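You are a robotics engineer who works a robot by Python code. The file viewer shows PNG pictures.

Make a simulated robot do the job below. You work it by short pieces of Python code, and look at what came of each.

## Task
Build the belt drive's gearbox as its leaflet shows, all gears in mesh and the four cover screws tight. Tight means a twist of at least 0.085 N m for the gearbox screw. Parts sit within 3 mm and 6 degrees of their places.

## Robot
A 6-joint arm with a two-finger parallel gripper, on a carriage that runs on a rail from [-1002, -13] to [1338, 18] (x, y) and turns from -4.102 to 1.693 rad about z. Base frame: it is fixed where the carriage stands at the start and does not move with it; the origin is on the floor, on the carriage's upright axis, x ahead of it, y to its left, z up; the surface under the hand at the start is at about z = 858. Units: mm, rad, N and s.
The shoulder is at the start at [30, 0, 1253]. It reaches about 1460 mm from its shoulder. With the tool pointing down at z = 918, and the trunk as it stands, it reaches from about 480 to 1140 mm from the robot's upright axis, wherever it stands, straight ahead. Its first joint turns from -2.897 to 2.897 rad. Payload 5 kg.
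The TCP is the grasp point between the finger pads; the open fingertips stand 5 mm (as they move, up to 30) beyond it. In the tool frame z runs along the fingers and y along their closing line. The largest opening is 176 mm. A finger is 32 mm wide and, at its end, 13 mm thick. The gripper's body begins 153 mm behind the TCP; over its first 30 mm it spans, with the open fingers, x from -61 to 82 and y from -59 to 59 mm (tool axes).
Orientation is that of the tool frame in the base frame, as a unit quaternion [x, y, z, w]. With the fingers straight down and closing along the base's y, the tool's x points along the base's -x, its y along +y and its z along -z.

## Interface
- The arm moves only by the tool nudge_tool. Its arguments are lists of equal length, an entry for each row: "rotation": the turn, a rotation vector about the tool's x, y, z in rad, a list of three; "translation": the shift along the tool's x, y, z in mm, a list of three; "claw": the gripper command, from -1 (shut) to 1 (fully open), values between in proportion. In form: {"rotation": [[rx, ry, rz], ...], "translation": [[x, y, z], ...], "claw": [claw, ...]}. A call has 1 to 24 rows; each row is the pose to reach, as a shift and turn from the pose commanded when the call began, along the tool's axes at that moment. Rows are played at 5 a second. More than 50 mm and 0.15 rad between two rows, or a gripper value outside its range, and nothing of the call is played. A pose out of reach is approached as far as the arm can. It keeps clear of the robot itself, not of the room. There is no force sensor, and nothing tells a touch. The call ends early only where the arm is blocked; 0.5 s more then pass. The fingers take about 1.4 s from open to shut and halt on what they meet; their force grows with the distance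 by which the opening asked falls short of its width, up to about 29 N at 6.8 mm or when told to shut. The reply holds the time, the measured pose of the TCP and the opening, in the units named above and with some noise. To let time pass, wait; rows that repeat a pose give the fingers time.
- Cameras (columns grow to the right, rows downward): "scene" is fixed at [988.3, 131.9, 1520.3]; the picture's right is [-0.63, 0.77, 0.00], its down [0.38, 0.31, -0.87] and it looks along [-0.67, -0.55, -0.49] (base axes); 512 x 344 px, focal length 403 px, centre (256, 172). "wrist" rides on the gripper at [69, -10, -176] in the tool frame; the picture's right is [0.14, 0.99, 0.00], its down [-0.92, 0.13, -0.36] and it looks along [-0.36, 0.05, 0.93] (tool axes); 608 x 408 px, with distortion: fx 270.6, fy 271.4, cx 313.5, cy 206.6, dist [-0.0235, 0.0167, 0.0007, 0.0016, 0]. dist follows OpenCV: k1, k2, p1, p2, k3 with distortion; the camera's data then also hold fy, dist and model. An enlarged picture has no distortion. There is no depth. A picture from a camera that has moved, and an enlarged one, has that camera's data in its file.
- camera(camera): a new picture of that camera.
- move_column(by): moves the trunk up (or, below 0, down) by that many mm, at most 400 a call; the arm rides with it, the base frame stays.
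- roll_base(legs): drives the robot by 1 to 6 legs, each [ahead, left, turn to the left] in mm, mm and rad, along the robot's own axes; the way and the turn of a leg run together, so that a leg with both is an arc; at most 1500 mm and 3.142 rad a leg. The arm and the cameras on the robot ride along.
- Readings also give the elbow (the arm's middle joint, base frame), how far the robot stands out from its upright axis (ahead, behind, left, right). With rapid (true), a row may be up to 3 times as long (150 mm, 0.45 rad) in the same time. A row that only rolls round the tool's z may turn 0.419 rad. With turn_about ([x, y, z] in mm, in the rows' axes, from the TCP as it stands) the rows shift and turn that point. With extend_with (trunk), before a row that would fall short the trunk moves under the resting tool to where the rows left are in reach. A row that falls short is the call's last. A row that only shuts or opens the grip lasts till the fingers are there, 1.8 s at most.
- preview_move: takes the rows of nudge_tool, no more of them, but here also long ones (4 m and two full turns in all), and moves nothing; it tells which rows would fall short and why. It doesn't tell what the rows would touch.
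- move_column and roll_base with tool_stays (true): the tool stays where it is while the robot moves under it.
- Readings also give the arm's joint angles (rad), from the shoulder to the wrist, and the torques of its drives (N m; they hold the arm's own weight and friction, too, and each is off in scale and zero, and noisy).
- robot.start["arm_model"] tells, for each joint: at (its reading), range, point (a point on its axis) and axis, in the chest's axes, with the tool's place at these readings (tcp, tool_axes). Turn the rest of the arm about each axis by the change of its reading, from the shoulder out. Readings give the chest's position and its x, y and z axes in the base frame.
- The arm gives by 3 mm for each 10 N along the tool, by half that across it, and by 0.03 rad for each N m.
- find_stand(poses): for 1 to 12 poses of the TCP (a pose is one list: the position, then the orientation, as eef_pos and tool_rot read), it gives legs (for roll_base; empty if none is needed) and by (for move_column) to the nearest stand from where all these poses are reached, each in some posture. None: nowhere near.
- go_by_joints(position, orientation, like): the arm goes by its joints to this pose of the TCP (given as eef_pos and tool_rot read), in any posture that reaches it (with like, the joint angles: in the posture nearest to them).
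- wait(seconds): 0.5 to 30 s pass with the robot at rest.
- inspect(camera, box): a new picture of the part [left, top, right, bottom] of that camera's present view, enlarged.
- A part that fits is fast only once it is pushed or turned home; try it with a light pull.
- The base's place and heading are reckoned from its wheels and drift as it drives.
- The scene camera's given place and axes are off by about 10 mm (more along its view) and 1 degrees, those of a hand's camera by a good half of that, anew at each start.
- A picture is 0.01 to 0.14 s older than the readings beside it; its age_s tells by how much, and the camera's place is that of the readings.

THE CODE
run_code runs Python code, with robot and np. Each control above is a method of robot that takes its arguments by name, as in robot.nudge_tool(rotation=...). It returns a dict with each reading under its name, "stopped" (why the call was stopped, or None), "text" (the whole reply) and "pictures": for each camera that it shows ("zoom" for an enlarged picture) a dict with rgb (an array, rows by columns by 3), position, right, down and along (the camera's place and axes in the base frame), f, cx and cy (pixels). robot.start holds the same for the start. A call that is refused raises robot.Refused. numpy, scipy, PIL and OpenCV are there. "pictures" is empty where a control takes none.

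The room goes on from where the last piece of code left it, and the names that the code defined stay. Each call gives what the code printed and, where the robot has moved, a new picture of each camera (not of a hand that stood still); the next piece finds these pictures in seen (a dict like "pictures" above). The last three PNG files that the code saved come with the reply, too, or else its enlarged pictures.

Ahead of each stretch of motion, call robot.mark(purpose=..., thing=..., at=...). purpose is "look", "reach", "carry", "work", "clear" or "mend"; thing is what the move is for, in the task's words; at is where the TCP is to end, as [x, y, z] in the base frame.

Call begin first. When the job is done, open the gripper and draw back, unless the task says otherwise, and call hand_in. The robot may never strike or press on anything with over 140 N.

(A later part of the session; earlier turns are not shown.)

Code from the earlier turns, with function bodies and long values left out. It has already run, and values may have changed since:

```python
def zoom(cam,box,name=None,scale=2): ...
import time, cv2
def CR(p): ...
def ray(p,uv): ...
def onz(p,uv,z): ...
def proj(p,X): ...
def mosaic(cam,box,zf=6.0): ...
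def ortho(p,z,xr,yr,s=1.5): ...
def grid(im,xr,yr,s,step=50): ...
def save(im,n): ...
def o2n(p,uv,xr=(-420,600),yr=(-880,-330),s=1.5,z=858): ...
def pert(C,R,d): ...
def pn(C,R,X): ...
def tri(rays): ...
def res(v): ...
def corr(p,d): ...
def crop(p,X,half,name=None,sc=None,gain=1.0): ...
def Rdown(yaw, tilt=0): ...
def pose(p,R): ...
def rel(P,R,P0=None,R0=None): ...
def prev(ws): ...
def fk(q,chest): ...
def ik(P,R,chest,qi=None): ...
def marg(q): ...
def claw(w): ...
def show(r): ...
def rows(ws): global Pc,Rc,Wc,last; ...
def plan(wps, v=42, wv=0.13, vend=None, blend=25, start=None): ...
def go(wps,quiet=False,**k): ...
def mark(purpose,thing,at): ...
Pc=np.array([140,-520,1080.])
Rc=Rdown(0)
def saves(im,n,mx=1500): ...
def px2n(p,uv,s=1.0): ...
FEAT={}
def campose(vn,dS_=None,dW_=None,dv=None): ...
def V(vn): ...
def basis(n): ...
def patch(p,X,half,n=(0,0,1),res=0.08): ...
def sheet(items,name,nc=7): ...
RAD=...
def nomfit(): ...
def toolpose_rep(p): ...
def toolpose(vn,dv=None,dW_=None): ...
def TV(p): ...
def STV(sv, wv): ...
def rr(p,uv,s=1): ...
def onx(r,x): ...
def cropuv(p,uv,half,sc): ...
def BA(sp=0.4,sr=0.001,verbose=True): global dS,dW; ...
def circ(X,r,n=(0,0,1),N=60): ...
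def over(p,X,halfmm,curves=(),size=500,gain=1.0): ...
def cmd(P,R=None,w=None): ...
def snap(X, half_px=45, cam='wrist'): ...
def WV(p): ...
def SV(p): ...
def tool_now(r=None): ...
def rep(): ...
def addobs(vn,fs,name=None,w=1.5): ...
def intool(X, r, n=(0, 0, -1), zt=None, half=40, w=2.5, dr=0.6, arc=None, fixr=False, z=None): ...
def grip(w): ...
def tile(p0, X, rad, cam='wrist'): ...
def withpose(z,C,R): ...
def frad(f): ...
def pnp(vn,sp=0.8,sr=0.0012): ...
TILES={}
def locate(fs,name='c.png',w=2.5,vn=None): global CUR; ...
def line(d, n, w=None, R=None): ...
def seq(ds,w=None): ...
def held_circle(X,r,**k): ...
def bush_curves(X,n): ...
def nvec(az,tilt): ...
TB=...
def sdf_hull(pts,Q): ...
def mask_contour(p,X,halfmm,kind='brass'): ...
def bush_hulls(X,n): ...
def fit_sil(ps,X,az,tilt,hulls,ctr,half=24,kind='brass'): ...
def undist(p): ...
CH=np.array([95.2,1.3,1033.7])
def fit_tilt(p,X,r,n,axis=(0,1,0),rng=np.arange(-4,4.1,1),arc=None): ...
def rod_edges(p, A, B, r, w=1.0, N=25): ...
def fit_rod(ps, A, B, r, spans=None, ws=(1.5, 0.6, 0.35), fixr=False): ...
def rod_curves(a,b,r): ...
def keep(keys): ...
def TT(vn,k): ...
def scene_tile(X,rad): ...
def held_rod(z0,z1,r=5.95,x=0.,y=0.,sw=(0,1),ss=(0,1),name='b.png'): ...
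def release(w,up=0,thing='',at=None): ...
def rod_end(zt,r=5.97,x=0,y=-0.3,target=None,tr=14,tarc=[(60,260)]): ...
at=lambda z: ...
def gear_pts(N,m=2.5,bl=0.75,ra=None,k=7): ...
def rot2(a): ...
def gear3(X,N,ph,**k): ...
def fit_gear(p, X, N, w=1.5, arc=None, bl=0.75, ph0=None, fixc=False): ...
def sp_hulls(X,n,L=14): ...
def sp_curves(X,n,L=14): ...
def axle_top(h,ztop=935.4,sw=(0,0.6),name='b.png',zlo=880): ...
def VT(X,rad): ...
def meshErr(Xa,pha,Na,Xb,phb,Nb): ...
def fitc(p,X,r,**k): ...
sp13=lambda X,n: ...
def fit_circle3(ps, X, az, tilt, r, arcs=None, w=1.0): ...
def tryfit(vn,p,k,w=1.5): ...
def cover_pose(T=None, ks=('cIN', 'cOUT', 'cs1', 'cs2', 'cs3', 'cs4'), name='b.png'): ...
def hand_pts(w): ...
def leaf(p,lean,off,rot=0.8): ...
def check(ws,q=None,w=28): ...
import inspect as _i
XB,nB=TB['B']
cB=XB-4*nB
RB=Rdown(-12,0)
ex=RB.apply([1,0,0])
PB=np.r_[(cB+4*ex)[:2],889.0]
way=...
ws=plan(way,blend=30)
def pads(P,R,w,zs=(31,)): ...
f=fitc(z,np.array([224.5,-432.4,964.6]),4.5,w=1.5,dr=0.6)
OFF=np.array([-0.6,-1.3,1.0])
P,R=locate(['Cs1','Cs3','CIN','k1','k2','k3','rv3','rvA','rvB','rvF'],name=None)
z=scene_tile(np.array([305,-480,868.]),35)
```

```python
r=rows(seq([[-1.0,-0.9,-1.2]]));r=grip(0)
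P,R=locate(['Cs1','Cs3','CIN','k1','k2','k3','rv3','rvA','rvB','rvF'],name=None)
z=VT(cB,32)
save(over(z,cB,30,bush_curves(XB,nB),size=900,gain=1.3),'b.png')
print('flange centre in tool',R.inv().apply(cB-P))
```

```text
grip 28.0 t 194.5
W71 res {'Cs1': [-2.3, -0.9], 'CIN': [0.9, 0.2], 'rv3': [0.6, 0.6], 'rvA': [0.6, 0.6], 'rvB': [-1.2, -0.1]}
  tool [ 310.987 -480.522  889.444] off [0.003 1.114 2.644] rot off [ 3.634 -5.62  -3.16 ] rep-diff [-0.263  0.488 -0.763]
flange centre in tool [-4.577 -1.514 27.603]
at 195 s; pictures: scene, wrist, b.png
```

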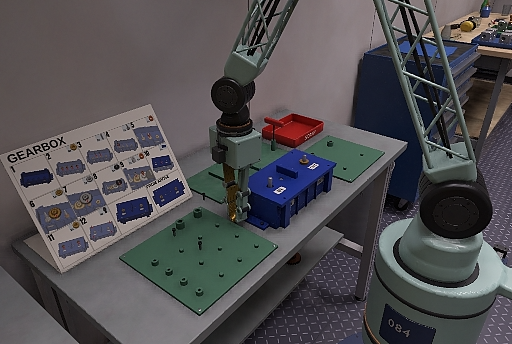

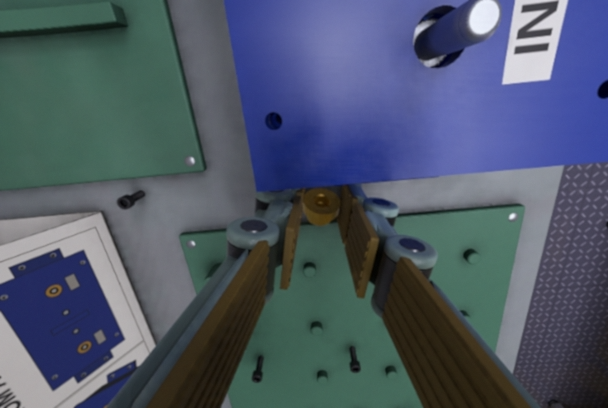

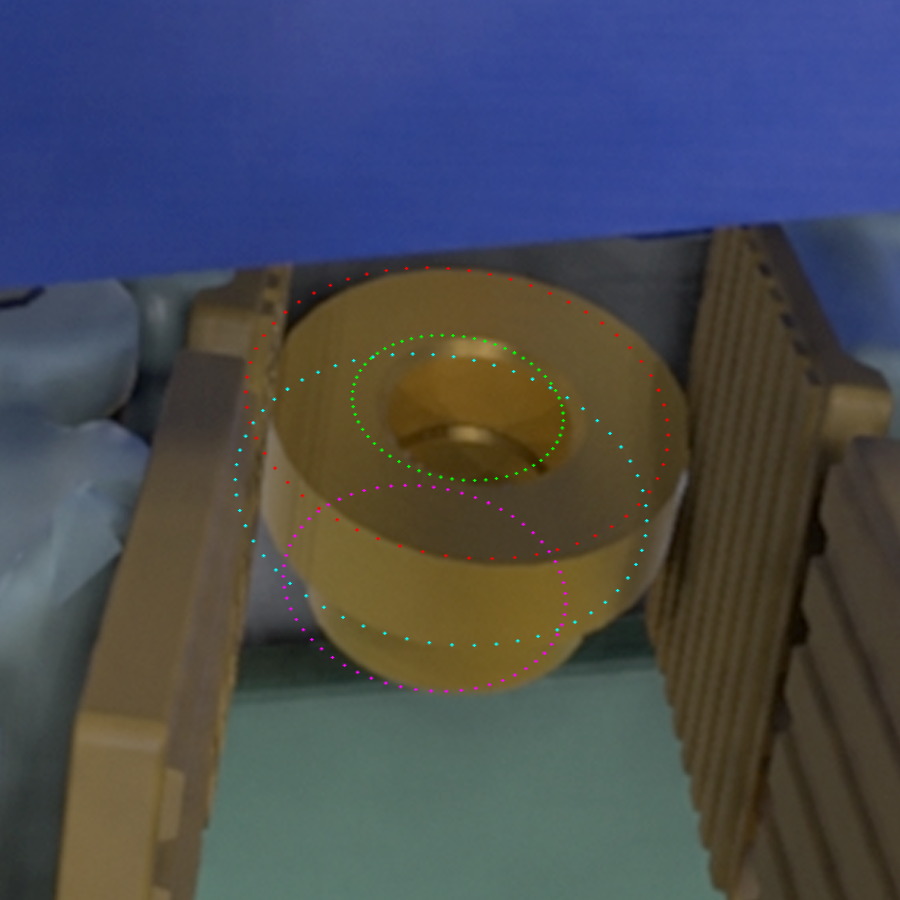

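```python
def tool_n(v): return nvec(v[3],v[4])
X0=R.inv().apply(XB-P)+[0,1.5,0];n0=R.inv().apply(nB)
zt=TV(z);v=fit_circle3([zt],X0,np.degrees(np.arctan2(n0[1],n0[0])),np.degrees(np.arccos(n0[2])),14.0,w=1.2)
print(X0,n0);Xt,nt=v[:3],tool_n(v);print(Xt,nt)
save(over(zt,Xt,22,bush_curves(Xt,nt),size=800,gain=1.3),'b.png')
tl=np.degrees(np.arccos(-nt[2]));print(tl)
SH=np.array([224.3,-432.8,964.6])
for yaw in(-30,-20,-12,0,15,30):
    Rp=Rdown(yaw,tl);Pp=SH+[0,0,18+8]-Rp.apply(Xt);Pe=np.r_[SH[:2],953]-Rp.apply(Xt)
    way=[(Pc+[0,0,115],Rc,0),cmd(Pp+[25,-10,25],Rdown(yaw,tl*0.75),0),cmd(Pp,Rp,0),cmd(Pe,Rp,0)]
    print(yaw,Rp.apply(nt),Pp);check(plan(way))
```

```text
circle [ -0.81   -0.043  25.691  -0.488 113.491] med 0.0326211291986338
[-0.883 -0.027 26.069] [ 0.924 -0.003 -0.383]
[-0.81  -0.043 25.691] [ 0.917 -0.008 -0.399]
66.50877786530542
-30 [-0.004 -0.007  1.   ] [ 244.447 -444.383 1001.584]
rows 16 joint margin 0.251 max step 0.15 end [ 0.999  0.712  0.     1.964 -0.433  1.581 -0.207] lowest [876, 909, 950, 971, 973, 975, 977, 981, 985, 989, 991, 983, 976, 962, 945, 936]
-20 [-0.003 -0.007  1.   ] [ 246.152 -440.708 1001.584]
rows 16 joint margin 0.25 max step 0.15 end [ 0.928  0.689  0.     2.031 -0.526  1.521 -0.226] lowest [875, 908, 947, 971, 973, 975, 978, 981, 985, 990, 990, 983, 976, 962, 945, 936]
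-12 [-0.002 -0.008  1.   ] [ 247.04  -437.59  1001.584]
rows 16 joint margin 0.25 max step 0.14 end [ 0.872  0.668  0.     2.092 -0.603  1.47  -0.232] lowest [875, 907, 947, 971, 973, 976, 978, 982, 986, 990, 990, 983, 976, 961, 945, 936]
0 [ 0.    -0.008  1.   ] [ 247.539 -432.757 1001.584]
rows 16 joint margin 0.25 max step 0.13 end [ 0.79   0.636  0.     2.194 -0.725  1.388 -0.223] lowest [876, 908, 948, 971, 973, 975, 978, 981, 985, 989, 990, 983, 976, 962, 945, 936]
15 [ 0.002 -0.008  1.   ] [ 246.736 -426.744 1001.584]
rows 16 joint margin 0.228 max step 0.14 end [ 0.695  0.595  0.     2.337 -0.896  1.287 -0.178] lowest [877, 912, 953, 971, 973, 974, 977, 980, 984, 988, 991, 984, 977, 963, 946, 936]
30 [ 0.004 -0.007  1.   ] [ 244.405 -421.143 1001.584]
rows 18 joint margin 0.071 max step 0.14 end [ 0.61   0.559  0.     2.495 -1.101  1.199 -0.085] lowest [875, 908, 947, 970, 972, 973, 974, 976, 979, 982, 986, 990, 990, 983, 976, 961, 945, 936]
at 195 s; pictures: b.png
```

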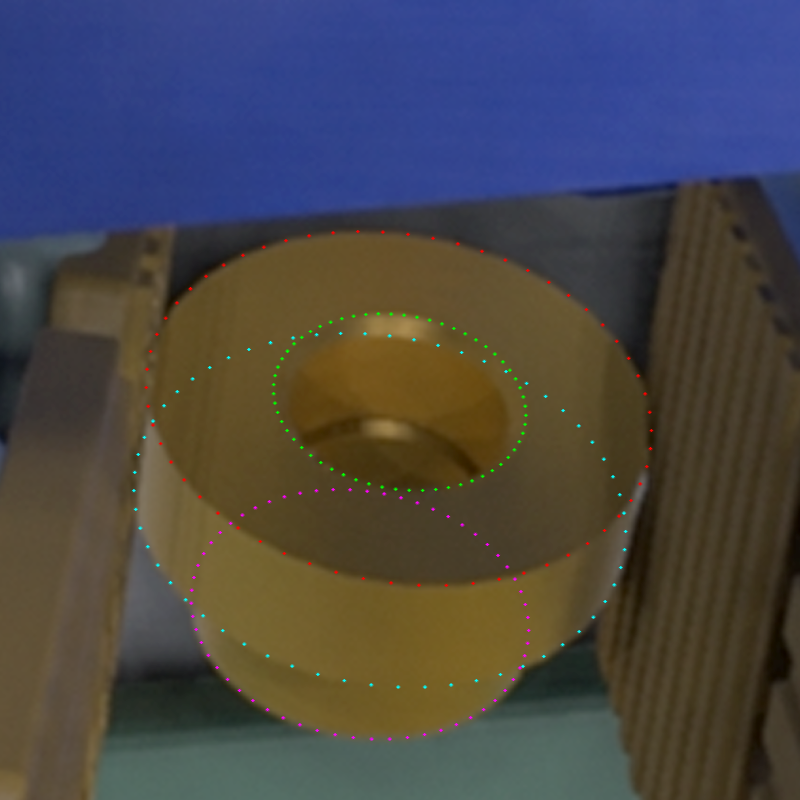

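```python
OFF=np.array([0.4,-0.3,1.0]);Rp=Rdown(-12,tl);Pp=SH+[0,0,18+6]-Rp.apply(Xt)
way=[(Pc+[1.5,0,118],Rc,0),cmd(Pp+[22,-10,25],Rdown(-12,tl*0.75),0),cmd(Pp,Rp,0)]
mark('carry','bushing',np.r_[SH[:2],954]-Rp.apply(Xt))
r=go(way,vend=6)
P,R=locate(['Cs1','Cs2','Cs3','Cs4','CA1','CA2','hold','rv1','rv2','rv3','rvC','rvD','rvE'],w=5)
z=VT(P+R.apply(Xt-nt*12),30);zt=TV(z)
v=fit_circle3([zt],Xt,np.degrees(np.arctan2(nt[1],nt[0])),np.degrees(np.arccos(nt[2])),14.0,w=1.0)
save(over(z,P+R.apply(Xt-nt*12),34,bush_curves(P+R.apply(v[:3]),R.apply(tool_n(v)))+[circ(SH,4),circ(FEAT['CIN'],10.1)],size=800,gain=1.3),'b.png')
zs=scene_tile(SH+[0,0,5],28)
save(over(zs,SH+[0,0,5],34,bush_curves(P+R.apply(v[:3]),R.apply(tool_n(v)))+[circ(SH,4),circ(FEAT['CIN'],10.1)],size=800,gain=1.3),'a.png')
print('flange top',P+R.apply(v[:3]),'axis',R.apply(tool_n(v)))
```

```text
t 198.1 pos [ 247.9 -438.1  999. ] err [ 1.26  -0.81   0.416] roterr [ 0.004  0.003 -0.001] w 28.0 chest [95.4, 1.4, 1033.5] stop None
   q [0.871, 0.62, 0.0, 2.077, -0.6, 1.525, -0.271] tq [4.88, -53.5, 3.14, -13.26, -0.8, 3.06, 0.02]
W72 res {'Cs2': [-0.4, -0.1], 'Cs4': [0.5, 0.3]}
  tool [ 249.281 -438.783  998.236] off [ 2.641 -1.493 -0.348] rot off [ 2.116  1.396 -1.539] rep-diff [-1.769  0.158  0.529]
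circle [ -0.785  -0.082  25.26   -0.453 114.114] med 0.033465287431544866
flange top [ 226.902 -434.054  987.489] axis [ 0.011 -0.011  1.   ]
at 198 s; pictures: scene, wrist, c.png, b.png, a.png
```

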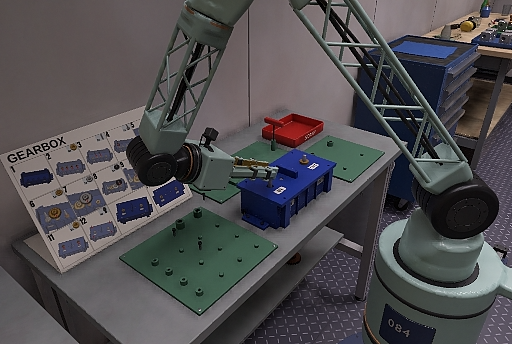

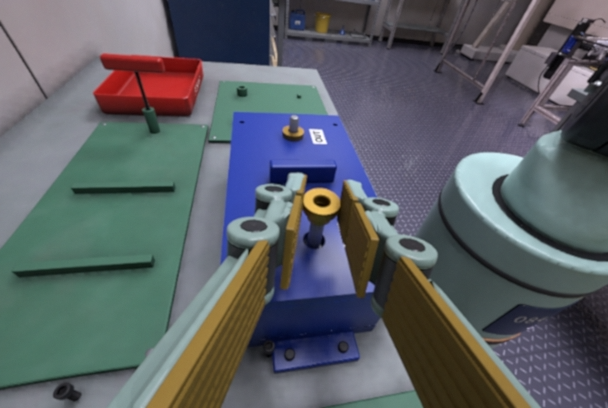

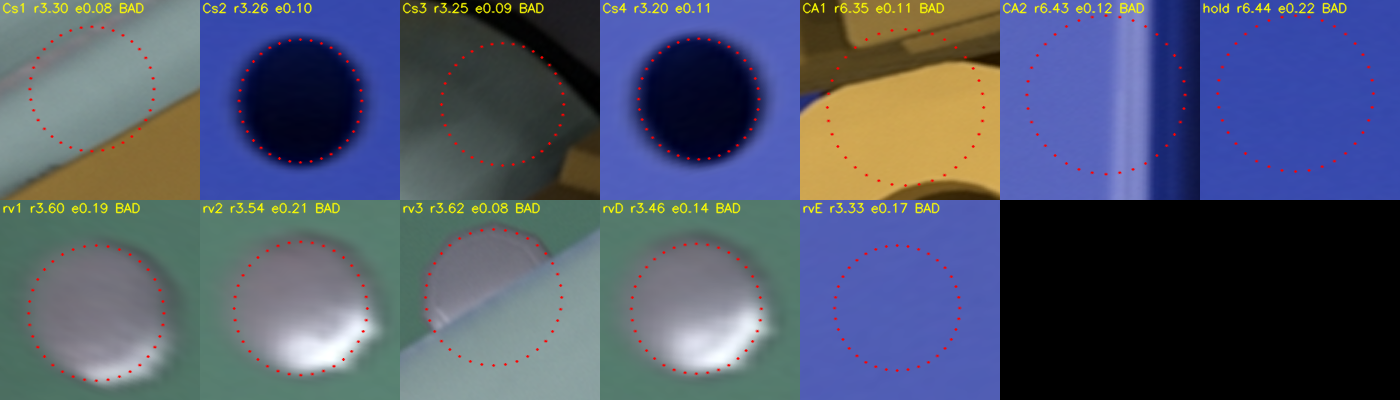

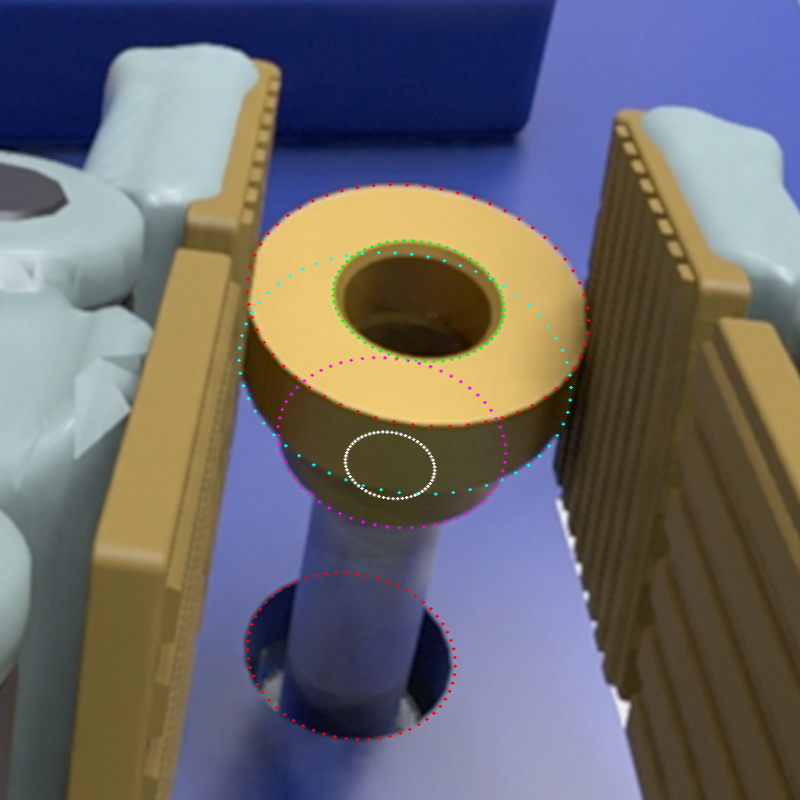

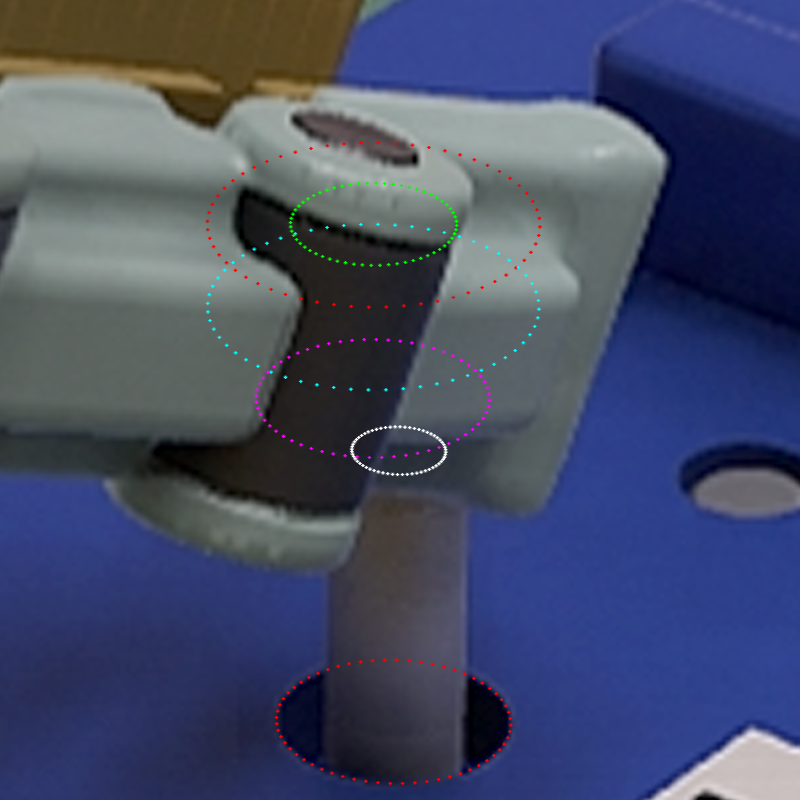

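```python
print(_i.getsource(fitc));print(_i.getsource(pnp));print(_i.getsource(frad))
FEAT['bA']=FEAT['COUT']+[0,0,8];RAD['bA']=14.0
P,R=locate(['Cs2','Cs4',('CIN',(-110,110)),('bA',(-130,130))],w=2,vn='W72')
print('flange top',P+R.apply(v[:3]),'axis',R.apply(tool_n(v)))
keep({k:(FEAT[k]-[0,0,10],20) for k in('scr1','scr4')});keep({'key':(np.array([-92,-655,940.]),75),'keyh':(np.array([-92,-655,985.]),45),'keyb':(np.array([-92,-655,885.]),35)})
save(np.hstack([TILES['W72','scr1']['rgb'],TILES['W72','scr4']['rgb']]),'a.png')
save(np.vstack([np.hstack([TILES['W72','key']['rgb'],TILES['W72','keyh']['rgb']]),np.hstack([TILES['W72','keyb']['rgb'],TILES['W44','key']['rgb']])]),'b.png')
```

```text
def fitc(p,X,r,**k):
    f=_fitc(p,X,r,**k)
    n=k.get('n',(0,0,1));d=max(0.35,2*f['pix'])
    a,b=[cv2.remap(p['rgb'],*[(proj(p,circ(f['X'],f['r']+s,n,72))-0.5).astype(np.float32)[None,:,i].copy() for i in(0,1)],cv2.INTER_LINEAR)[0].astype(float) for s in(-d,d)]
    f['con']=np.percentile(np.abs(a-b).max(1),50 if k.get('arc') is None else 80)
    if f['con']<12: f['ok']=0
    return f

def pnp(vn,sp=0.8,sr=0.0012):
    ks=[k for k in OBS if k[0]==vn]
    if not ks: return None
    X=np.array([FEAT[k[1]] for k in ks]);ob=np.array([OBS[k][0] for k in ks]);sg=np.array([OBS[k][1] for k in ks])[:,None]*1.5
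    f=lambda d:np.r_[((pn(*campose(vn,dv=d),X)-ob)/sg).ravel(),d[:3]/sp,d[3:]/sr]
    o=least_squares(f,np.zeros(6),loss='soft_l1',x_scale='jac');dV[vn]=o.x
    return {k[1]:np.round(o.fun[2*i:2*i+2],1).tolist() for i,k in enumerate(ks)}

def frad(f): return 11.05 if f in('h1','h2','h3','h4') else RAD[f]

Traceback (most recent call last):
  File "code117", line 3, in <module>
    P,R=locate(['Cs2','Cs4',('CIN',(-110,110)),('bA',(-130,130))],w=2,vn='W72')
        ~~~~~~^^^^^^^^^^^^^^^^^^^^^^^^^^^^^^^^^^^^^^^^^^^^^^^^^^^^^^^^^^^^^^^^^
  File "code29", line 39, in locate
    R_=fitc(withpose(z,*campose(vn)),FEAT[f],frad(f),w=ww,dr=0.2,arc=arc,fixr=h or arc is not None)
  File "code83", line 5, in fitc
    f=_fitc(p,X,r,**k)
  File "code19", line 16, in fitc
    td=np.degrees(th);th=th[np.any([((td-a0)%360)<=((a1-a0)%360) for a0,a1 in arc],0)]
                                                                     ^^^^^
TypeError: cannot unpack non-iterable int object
at 198 s; pictures: 1199_zoom.png, 1200_zoom.png, 1201_zoom.png
```

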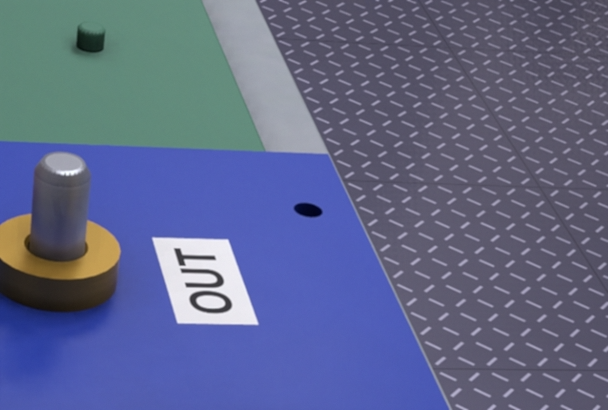

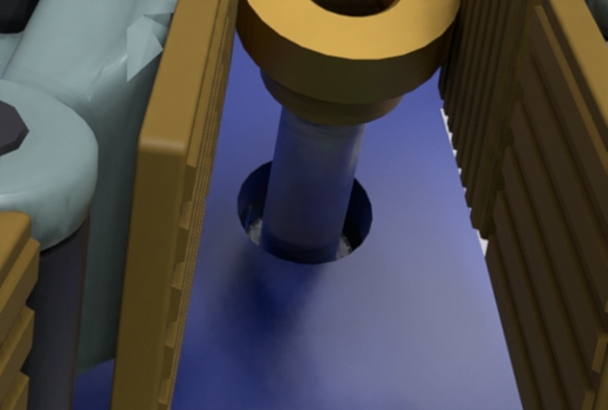

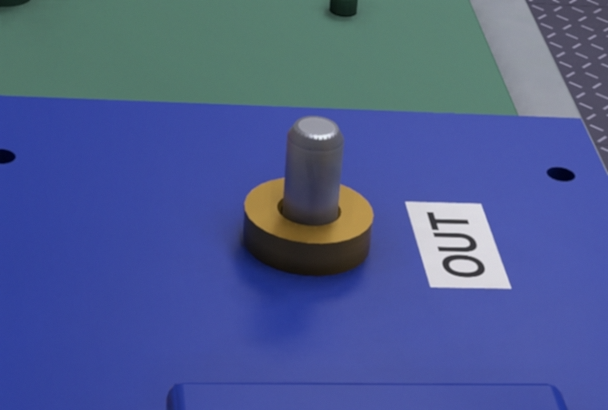

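```python
print(basis(np.array([0,0,1.])))
P,R=locate(['Cs2','Cs4',('CIN',[(-110,110)]),('bA',[(-130,130)])],w=2,vn='W72')
print('flange top',P+R.apply(v[:3]),'axis',R.apply(tool_n(v)))
keep({k:(FEAT[k]-[0,0,10],20) for k in('scr1','scr4')});keep({'key':(np.array([-92,-655,940.]),75),'keyh':(np.array([-92,-655,985.]),45),'keyb':(np.array([-92,-655,885.]),35)})
save(np.hstack([TILES['W72','scr1']['rgb'][:400],TILES['W72','scr4']['rgb'][:400]]),'a.png')
g=lambda k:cv2.resize(TILES[k]['rgb'],(608,408))
save(np.vstack([np.hstack([g(('W72','key')),g(('W72','keyh'))]),np.hstack([g(('W72','keyb')),g(('W44','key'))])]),'b.png')
```

```text
(array([1., 0., 0.]), array([0., 1., 0.]), array([0., 0., 1.]))
W72 res {'Cs2': [-0.1, -0.6], 'CIN': [1.0, 0.3], 'bA': [-0.7, -0.2], 'Cs4': [0.0, 0.7]}
  tool [ 249.377 -438.559  998.29 ] off [ 2.736 -1.269 -0.294] rot off [ 1.622  1.572 -0.864] rep-diff [-1.864 -0.065  0.475]
flange top [ 226.993 -433.851  987.545] axis [ 0.011 -0.011  1.   ]
at 198 s; pictures: c.png, a.png, b.png
```

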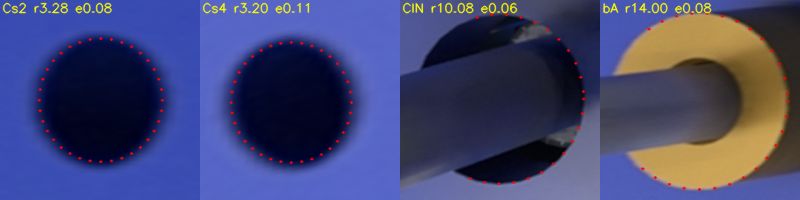

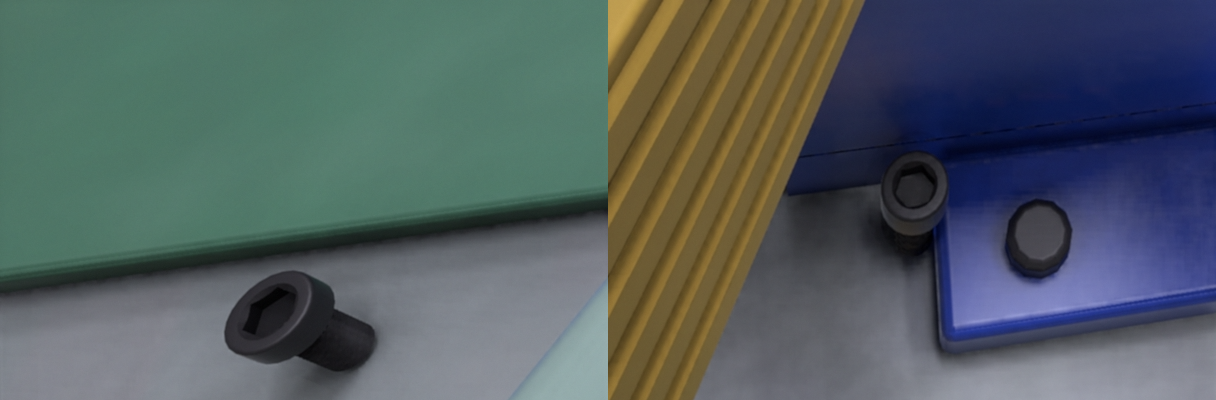

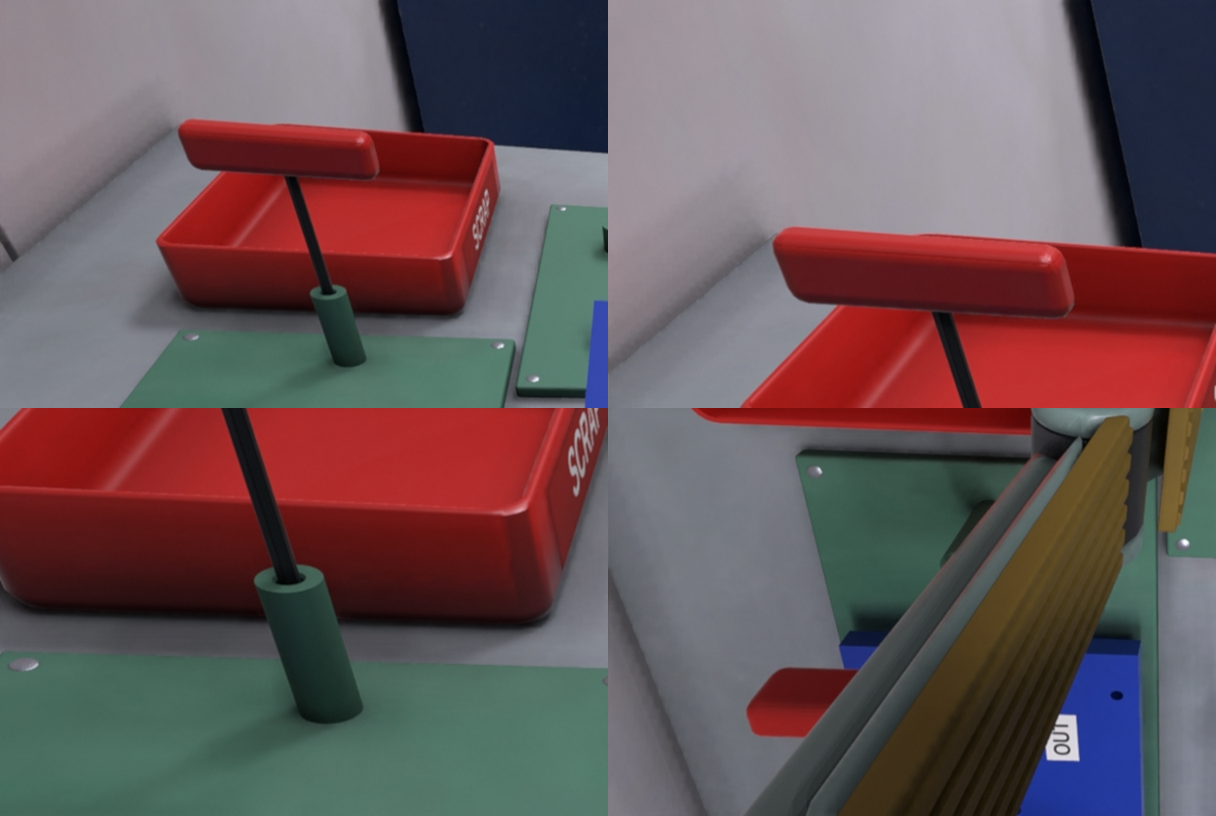

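```python
Xt,nt=v[:3],tool_n(v)
d=np.array([-2.1,0.7,0])
r=rows(seq([d*0.7+[0,0,-1.5],d+[0,0,-3.5],d+[0,0,-6.5],d+[0,0,-11],d+[0,0,-18],d+[0,0,-25],d+[0,0,-29],d+[0,0,-31]]));show(r)
P,R=locate(['Cs2','Cs4',('bA',[(-130,130)])],w=3,name=None)
z=VT(P+R.apply(Xt-nt*12),30);zt=TV(z)
v=fit_circle3([zt],Xt,np.degrees(np.arctan2(nt[1],nt[0])),np.degrees(np.arccos(nt[2])),14.0,w=1.0)
save(over(z,P+R.apply(Xt-nt*8),28,bush_curves(P+R.apply(v[:3]),R.apply(tool_n(v)))+[circ(SH,4),circ(FEAT['CIN'],10.1)],size=800,gain=1.3),'b.png')
print('flange top',P+R.apply(v[:3]),'axis',R.apply(tool_n(v)))
zs=scene_tile(SH+[0,0,-15],28)
save(over(zs,SH+[0,0,-15],34,[circ(SH,4),circ(FEAT['CIN'],10.1)],size=800,gain=1.3),'a.png')
```

```text
t 200.1 pos [ 245.4 -437.5  968.5] err [ 0.86  -0.91   0.916] roterr [0.005 0.003 0.001] w 28.0 chest [95.5, 1.3, 1033.4] stop None
   q [0.873, 0.663, 0.0, 2.089, -0.604, 1.48, -0.241] tq [5.33, -54.44, 3.07, -12.61, -0.68, 3.32, -0.01]
W73 res {'Cs2': [-0.1, -0.0], 'bA': [0.2, 0.3]}
  tool [ 245.825 -438.247  966.979] off [ 1.285 -1.657 -0.605] rot off [ 2.779  1.016 -1.56 ] rep-diff [-0.755  0.131  0.961]
circle [ -0.728  -0.08   25.024  -0.607 113.887] med 0.03195246570394694
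flange top [ 223.64  -433.55   956.371] axis [ 0.006 -0.014  1.   ]
at 200 s; pictures: scene, wrist, b.png, a.png
```

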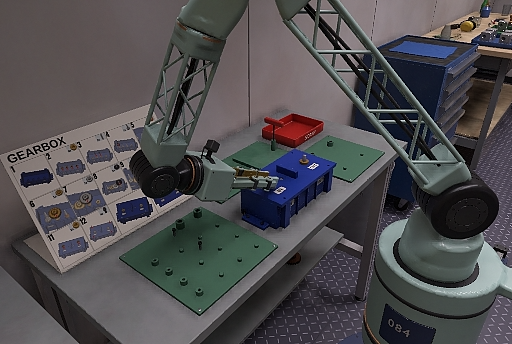

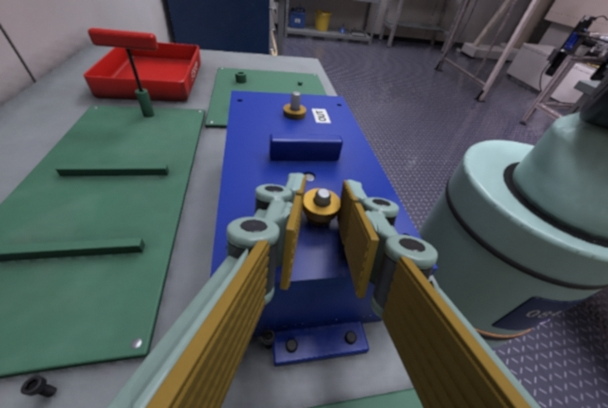

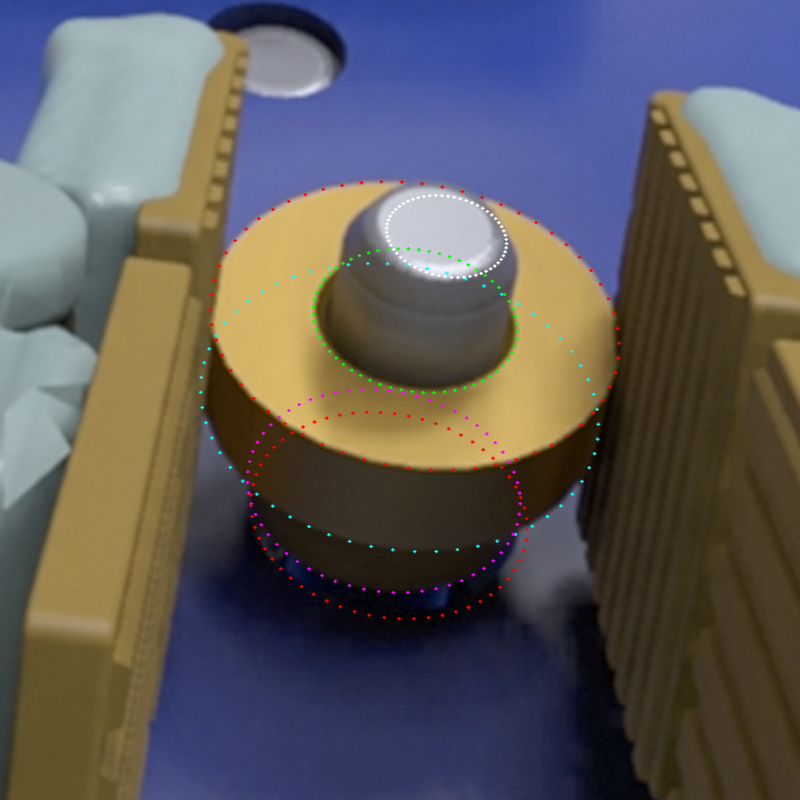

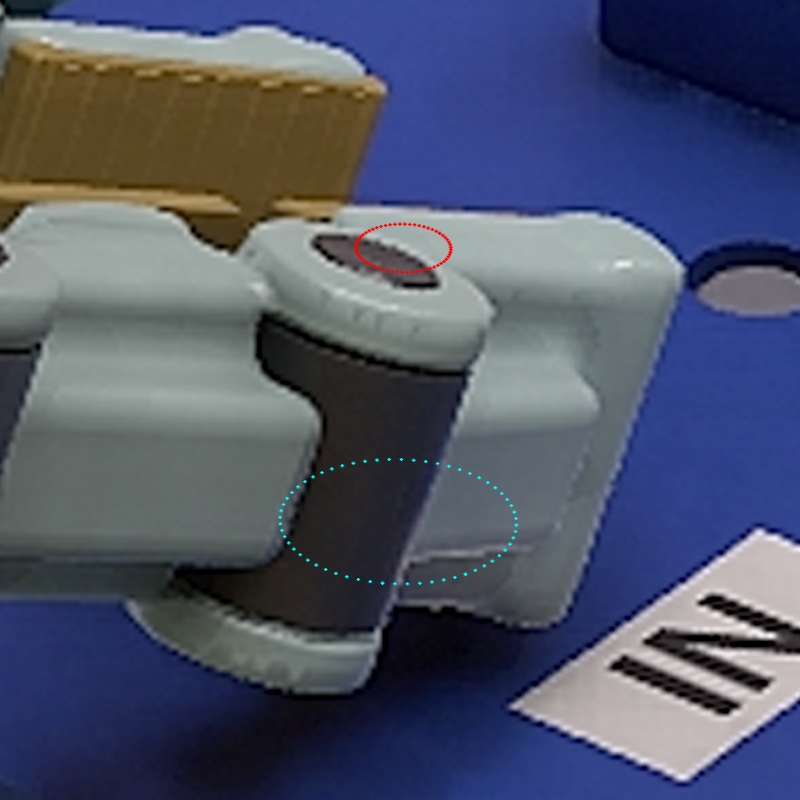

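```python
r=rows(seq([[0.4,0.55,-0.6],[0.4,0.55,-2.3]]));show(r)
mark('clear','bushing',Pc+OFF)
r=rows([(Pc.copy(),Rc,38)]);show(r)
P,R=locate(['Cs2','Cs4',('bA',[(-130,130)])],w=3,name=None)
X=FEAT['CIN']+[0,0,8];z=VT(X,28)
save(over(z,X,28,bush_curves(X,np.array([0,0,1.]))+[circ(SH,4)],size=800,gain=1.3),'b.png')
```

```text
t 200.7 pos [ 245.7 -437.4  965.8] err [ 0.76  -1.36   0.516] roterr [ 0.004  0.003 -0.001] w 28.0 chest [95.4, 1.4, 1033.5] stop None
   q [0.873, 0.663, 0.0, 2.091, -0.604, 1.478, -0.239] tq [3.37, -53.2, 2.76, -12.35, -0.58, 3.05, 0.04]
t 201.5 pos [ 246.  -437.3  965.4] err [ 1.06  -1.26   0.116] roterr [ 0.002  0.004 -0.   ] w 37.9 chest [95.4, 1.4, 1033.5] stop None
   q [0.873, 0.665, 0.0, 2.091, -0.604, 1.477, -0.237] tq [4.89, -53.67, 2.32, -12.23, -0.67, 3.07, 0.05]
W74 res {'Cs2': [0.1, 0.0], 'bA': [-0.3, 0.1]}
  tool [ 246.871 -437.262  965.669] off [ 1.93  -1.221  0.386] rot off [2.694 0.609 0.805] rep-diff [-0.217  0.45   0.703]
at 202 s; pictures: scene, wrist, b.png
```

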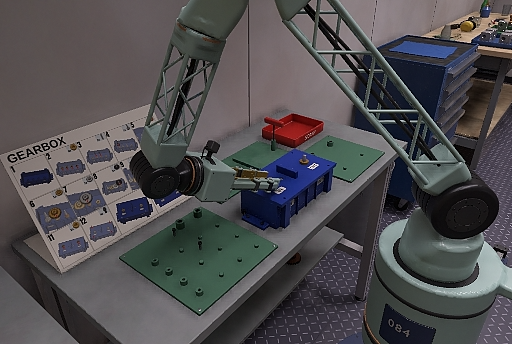

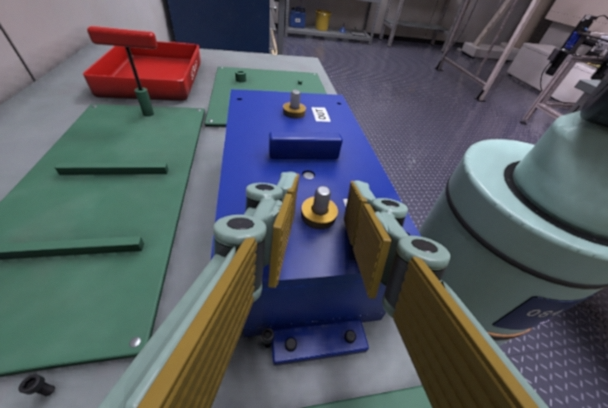

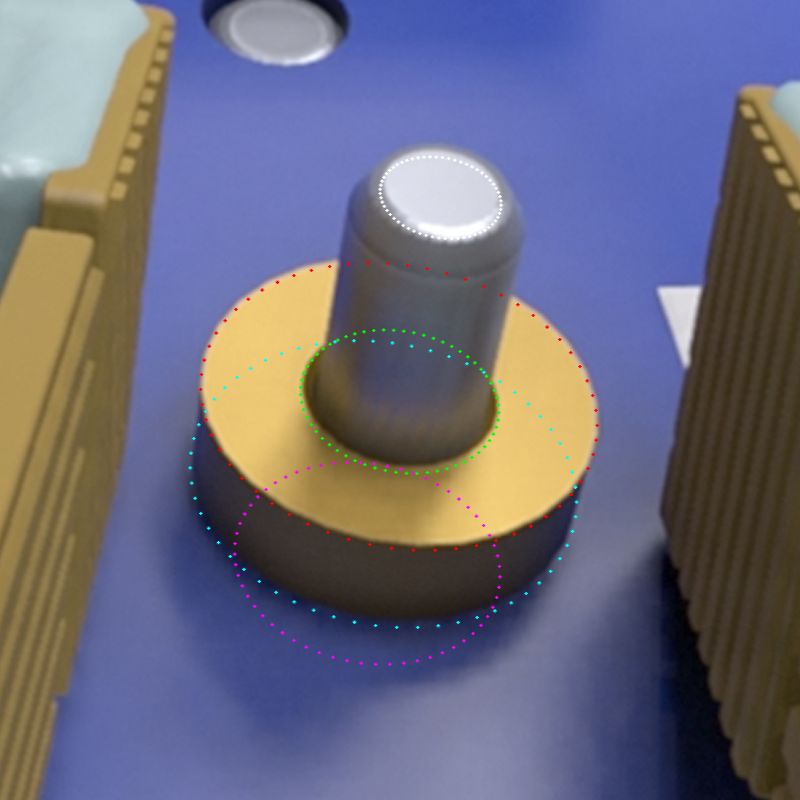

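```python
FEAT['bB']=FEAT['CIN']+[0,0,8];RAD['bB']=14.0
keep({k:(FEAT[k]-[0,0,10],20) for k in('scr1','scr4')})
SC={}
for k in('scr1','scr2','scr3','scr4'):
    SC[k]=[(vn,TT(vn,kk)) for (vn,kk) in TILES if kk==k]
    SC[k].append(('S',scene_tile(FEAT[k]-[0,0,10],15)))
def scr_curves(X,L=24,H=6,n=(0,0,1)):
    n=np.array(n,float);return [circ(X,5,n,24),circ(X-H*n,5,n,24),circ(X-L*n,2.6,n,16)]
it=[]
for k in SC:
    for vn,p in SC[k]: it.append((k+' '+vn,over(p,FEAT[k]-[0,0,10],17,scr_curves(FEAT[k]),size=290,gain=1.8)))
sheet(it,'a.png',nc=5)
r=robot.camera(camera='scene');print({k:v for k,v in r.items() if k!='pictures'})
```

```text
{'stopped': None, 'text': 'taken', 'taken': ''}
at 202 s; pictures: a.png
```

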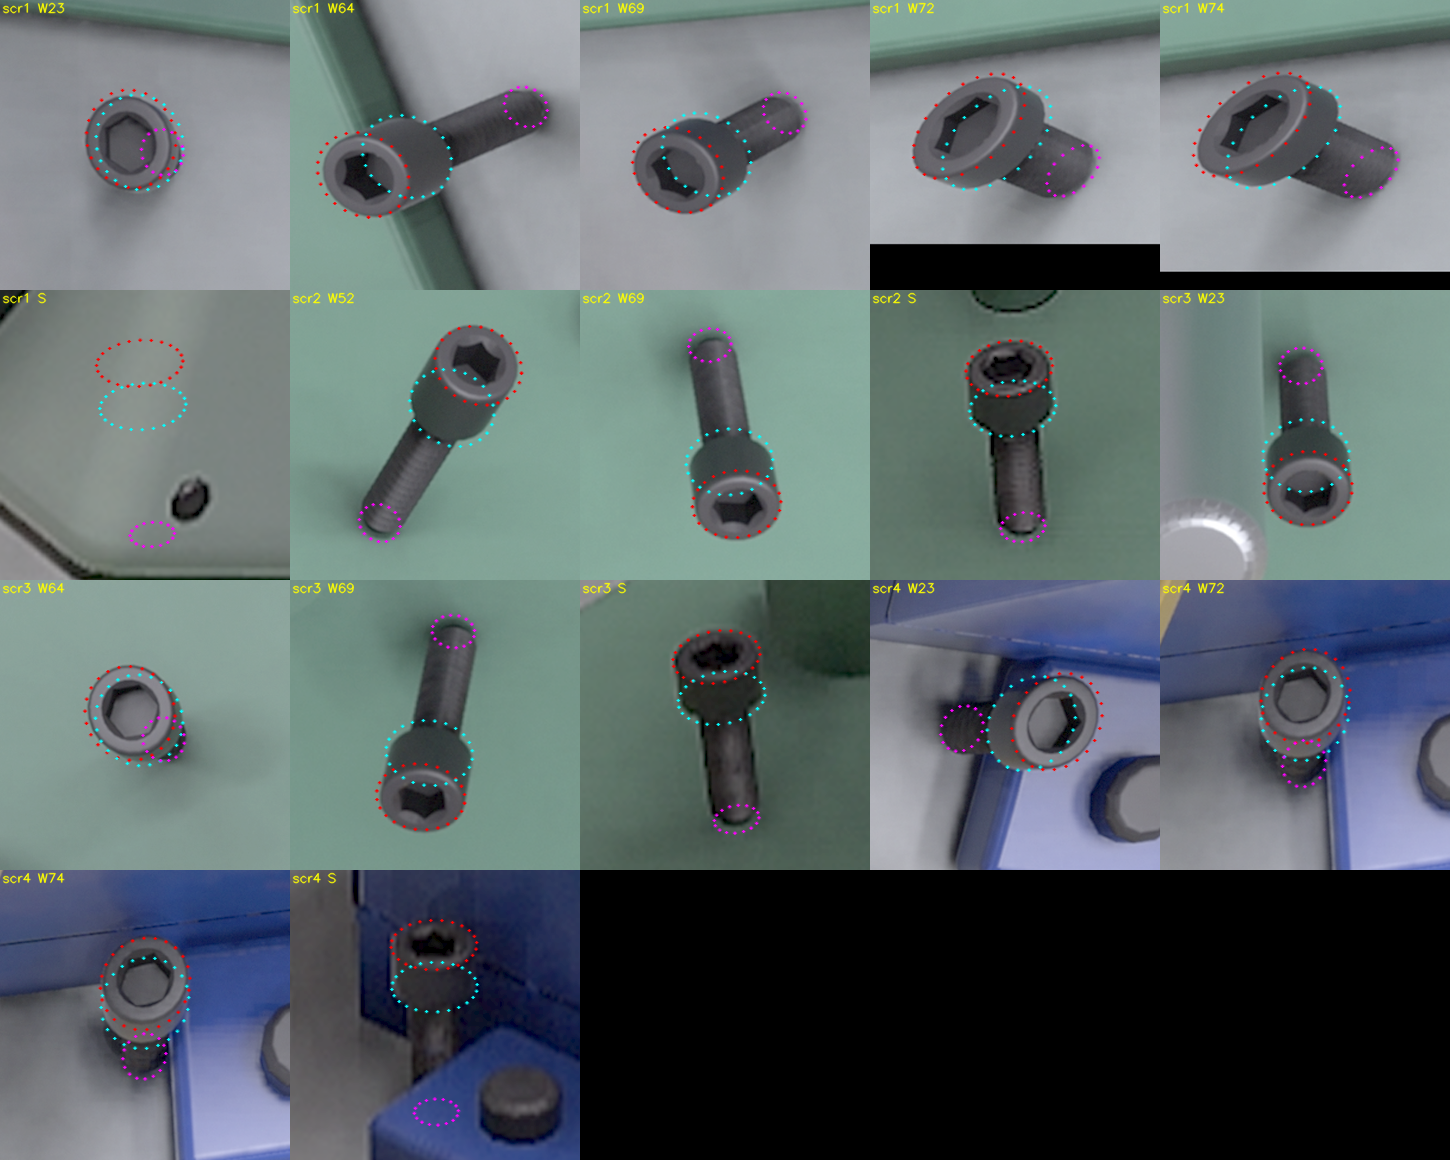

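```python
OFF=np.array([0.5,-0.4,1.0])
S=FEAT['scr2'];print(S,[ (k,FEAT[k].round(2)) for k in('scr1','scr3','scr4','Cs1','Cs2','Cs3','Cs4','l1','l2','l3','l4')])
RS=Rdown(90,0)
way=[(Pc+[28,-6,30],Rdown(-10,63),34),cmd([430,-458,985],Rdown(70,10),24),cmd([S[0],S[1],950],RS,22),cmd([S[0],S[1],918],RS,22)]
ws=plan(way,blend=30,vend=7);check(ws,w=24)
for k in('Cs1','Cs2','Cs3','Cs4'):
    X=FEAT[k];q,c=ik(np.r_[X[:2],968.],Rdown(60,0),CH,np.array([1.5,0.3,0,2.3,0,0.6,-2.5]));print(k,q,c,marg(q).min())
print(robot.start['arm_model'])
```

```text
[ 469.038 -461.516  880.111] [('scr1', array([ 299.03, -622.92,  872.47])), ('scr3', array([ 474.67, -552.65,  880.01])), ('scr4', array([ 286.62, -474.17,  872.44])), ('Cs1', array([ 248.65, -498.51,  937.45])), ('Cs2', array([  18.71, -501.09,  937.45])), ('Cs3', array([ 247.19, -366.51,  937.45])), ('Cs4', array([  17.26, -369.1 ,  937.45])), ('l1', array([ 249.  , -497.86,  926.83])), ('l2', array([  19.07, -500.99,  926.84])), ('l3', array([ 247.19, -365.91,  926.83])), ('l4', array([  17.26, -369.03,  926.82]))]
rows 21 joint margin 0.319 max step 0.23 end [ 0.932  0.379  0.     2.187 -0.     0.575 -2.503] lowest [952, 965, 963, 960, 958, 955, 953, 952, 951, 950, 949, 949, 949, 950, 948, 939, 929, 921, 908, 893, 886]
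Cs1 [ 1.329  0.243  0.     2.265 -0.     0.634 -2.376] 5.639018643563835e-26 0.30085174969708195
Cs2 [ 1.78   0.241  0.     2.267 -0.     0.633 -2.827] 4.162347643721828e-26 0.17515254291404592
Cs3 [ 1.251  0.087  0.     2.499 -0.     0.556 -2.298] 1.2478904584853187e-26 0.06646242783433509
Cs4 [ 1.854  0.085  0.     2.502 -0.     0.555 -2.902] 2.5509098862906288e-26 0.06349881244138178
{'at': [1.70362, 0.47717, 0.0, 2.02633, -0.00017, 0.63809, -1.70362], 'range': [[-2.86234, 2.86234], [-1.46608, 2.05949], [0.0, 0.0], [0.03491, 2.56563], [-2.86234, 2.86234], [-2.00713, 2.00713], [-3.00197, 3.00197]], 'point': [[30.0, 0.0, -178.0], [30.0, 0.0, 0.0], [18.2, -88.7, 173.1], [-14.8, -335.3, 556.4], [-31.5, -460.0, 462.3], [-56.7, -648.9, 205.3], [-56.7, -648.9, 135.3]], 'axis': [[0.0, 0.0, -1.0], [0.9912, -0.1324, 0.0], [0.0, 0.0, 0.0], [0.9912, -0.1324, 0.0], [-0.0789, -0.5904, -0.8033], [0.9912, -0.1323, -0.0001], [0.0, 0.0001, -1.0]], 'slides': [False, False, False, False, False, False, False], 'tcp': [-56.7, -648.9, -127.7], 'tool_axes': [[-1.0, -0.0001, 0.0], [-0.0001, 1.0, 0.0001], [0.0, 0.0001, -1.0]]}
at 202 s; pictures: none, as the robot has not moved
```

```python
mark('reach','gearbox screw',[S[0],S[1],903.5])
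r=go(way,blend=30,vend=7)
ALLF=['Cs1','Cs2','Cs3','Cs4','k1','k2','k3','k4','rv1','rv2','rv3','rvA','rvB','rvC','rvD','rvE','rvF']
P,R=locate(ALLF)
z=VT(S-[0,0,8],22)
save(over(z,S-[0,0,5],24,scr_curves(S)+[np.vstack(pads(np.r_[P[:2],903.5],R,22,zs=(30,)))],size=800,gain=1.5),'b.png')
print('screw in tool',R.inv().apply(S-P))
```

```text
t 206.2 pos [ 469.6 -462.3  917. ] err [ 1.062 -1.184  0.   ] roterr [0.001 0.007 0.   ] w 22.2 chest [95.4, 1.5, 1033.5] stop None
   q [0.927, 0.38, 0.0, 2.183, -0.009, 0.583, -2.492] tq [4.93, -43.06, 2.59, -17.57, -0.03, -0.13, 0.02]
W75 res {'Cs3': [0.5, -0.3], 'k1': [-0.6, 0.0], 'k2': [-0.4, -0.4], 'k3': [-0.1, -0.4], 'k4': [0.3, -0.4], 'rv3': [0.4, 0.7], 'rvA': [-0.6, 0.0]}
  tool [ 468.116 -461.063  917.28 ] off [-0.422  0.053  0.28 ] rot off [ 3.07   6.745 -0.511] rep-diff [-0.493  0.617 -1.618]
screw in tool [ 0.567 -1.173 37.16 ]
at 206 s; pictures: scene, wrist, c.png, b.png
```

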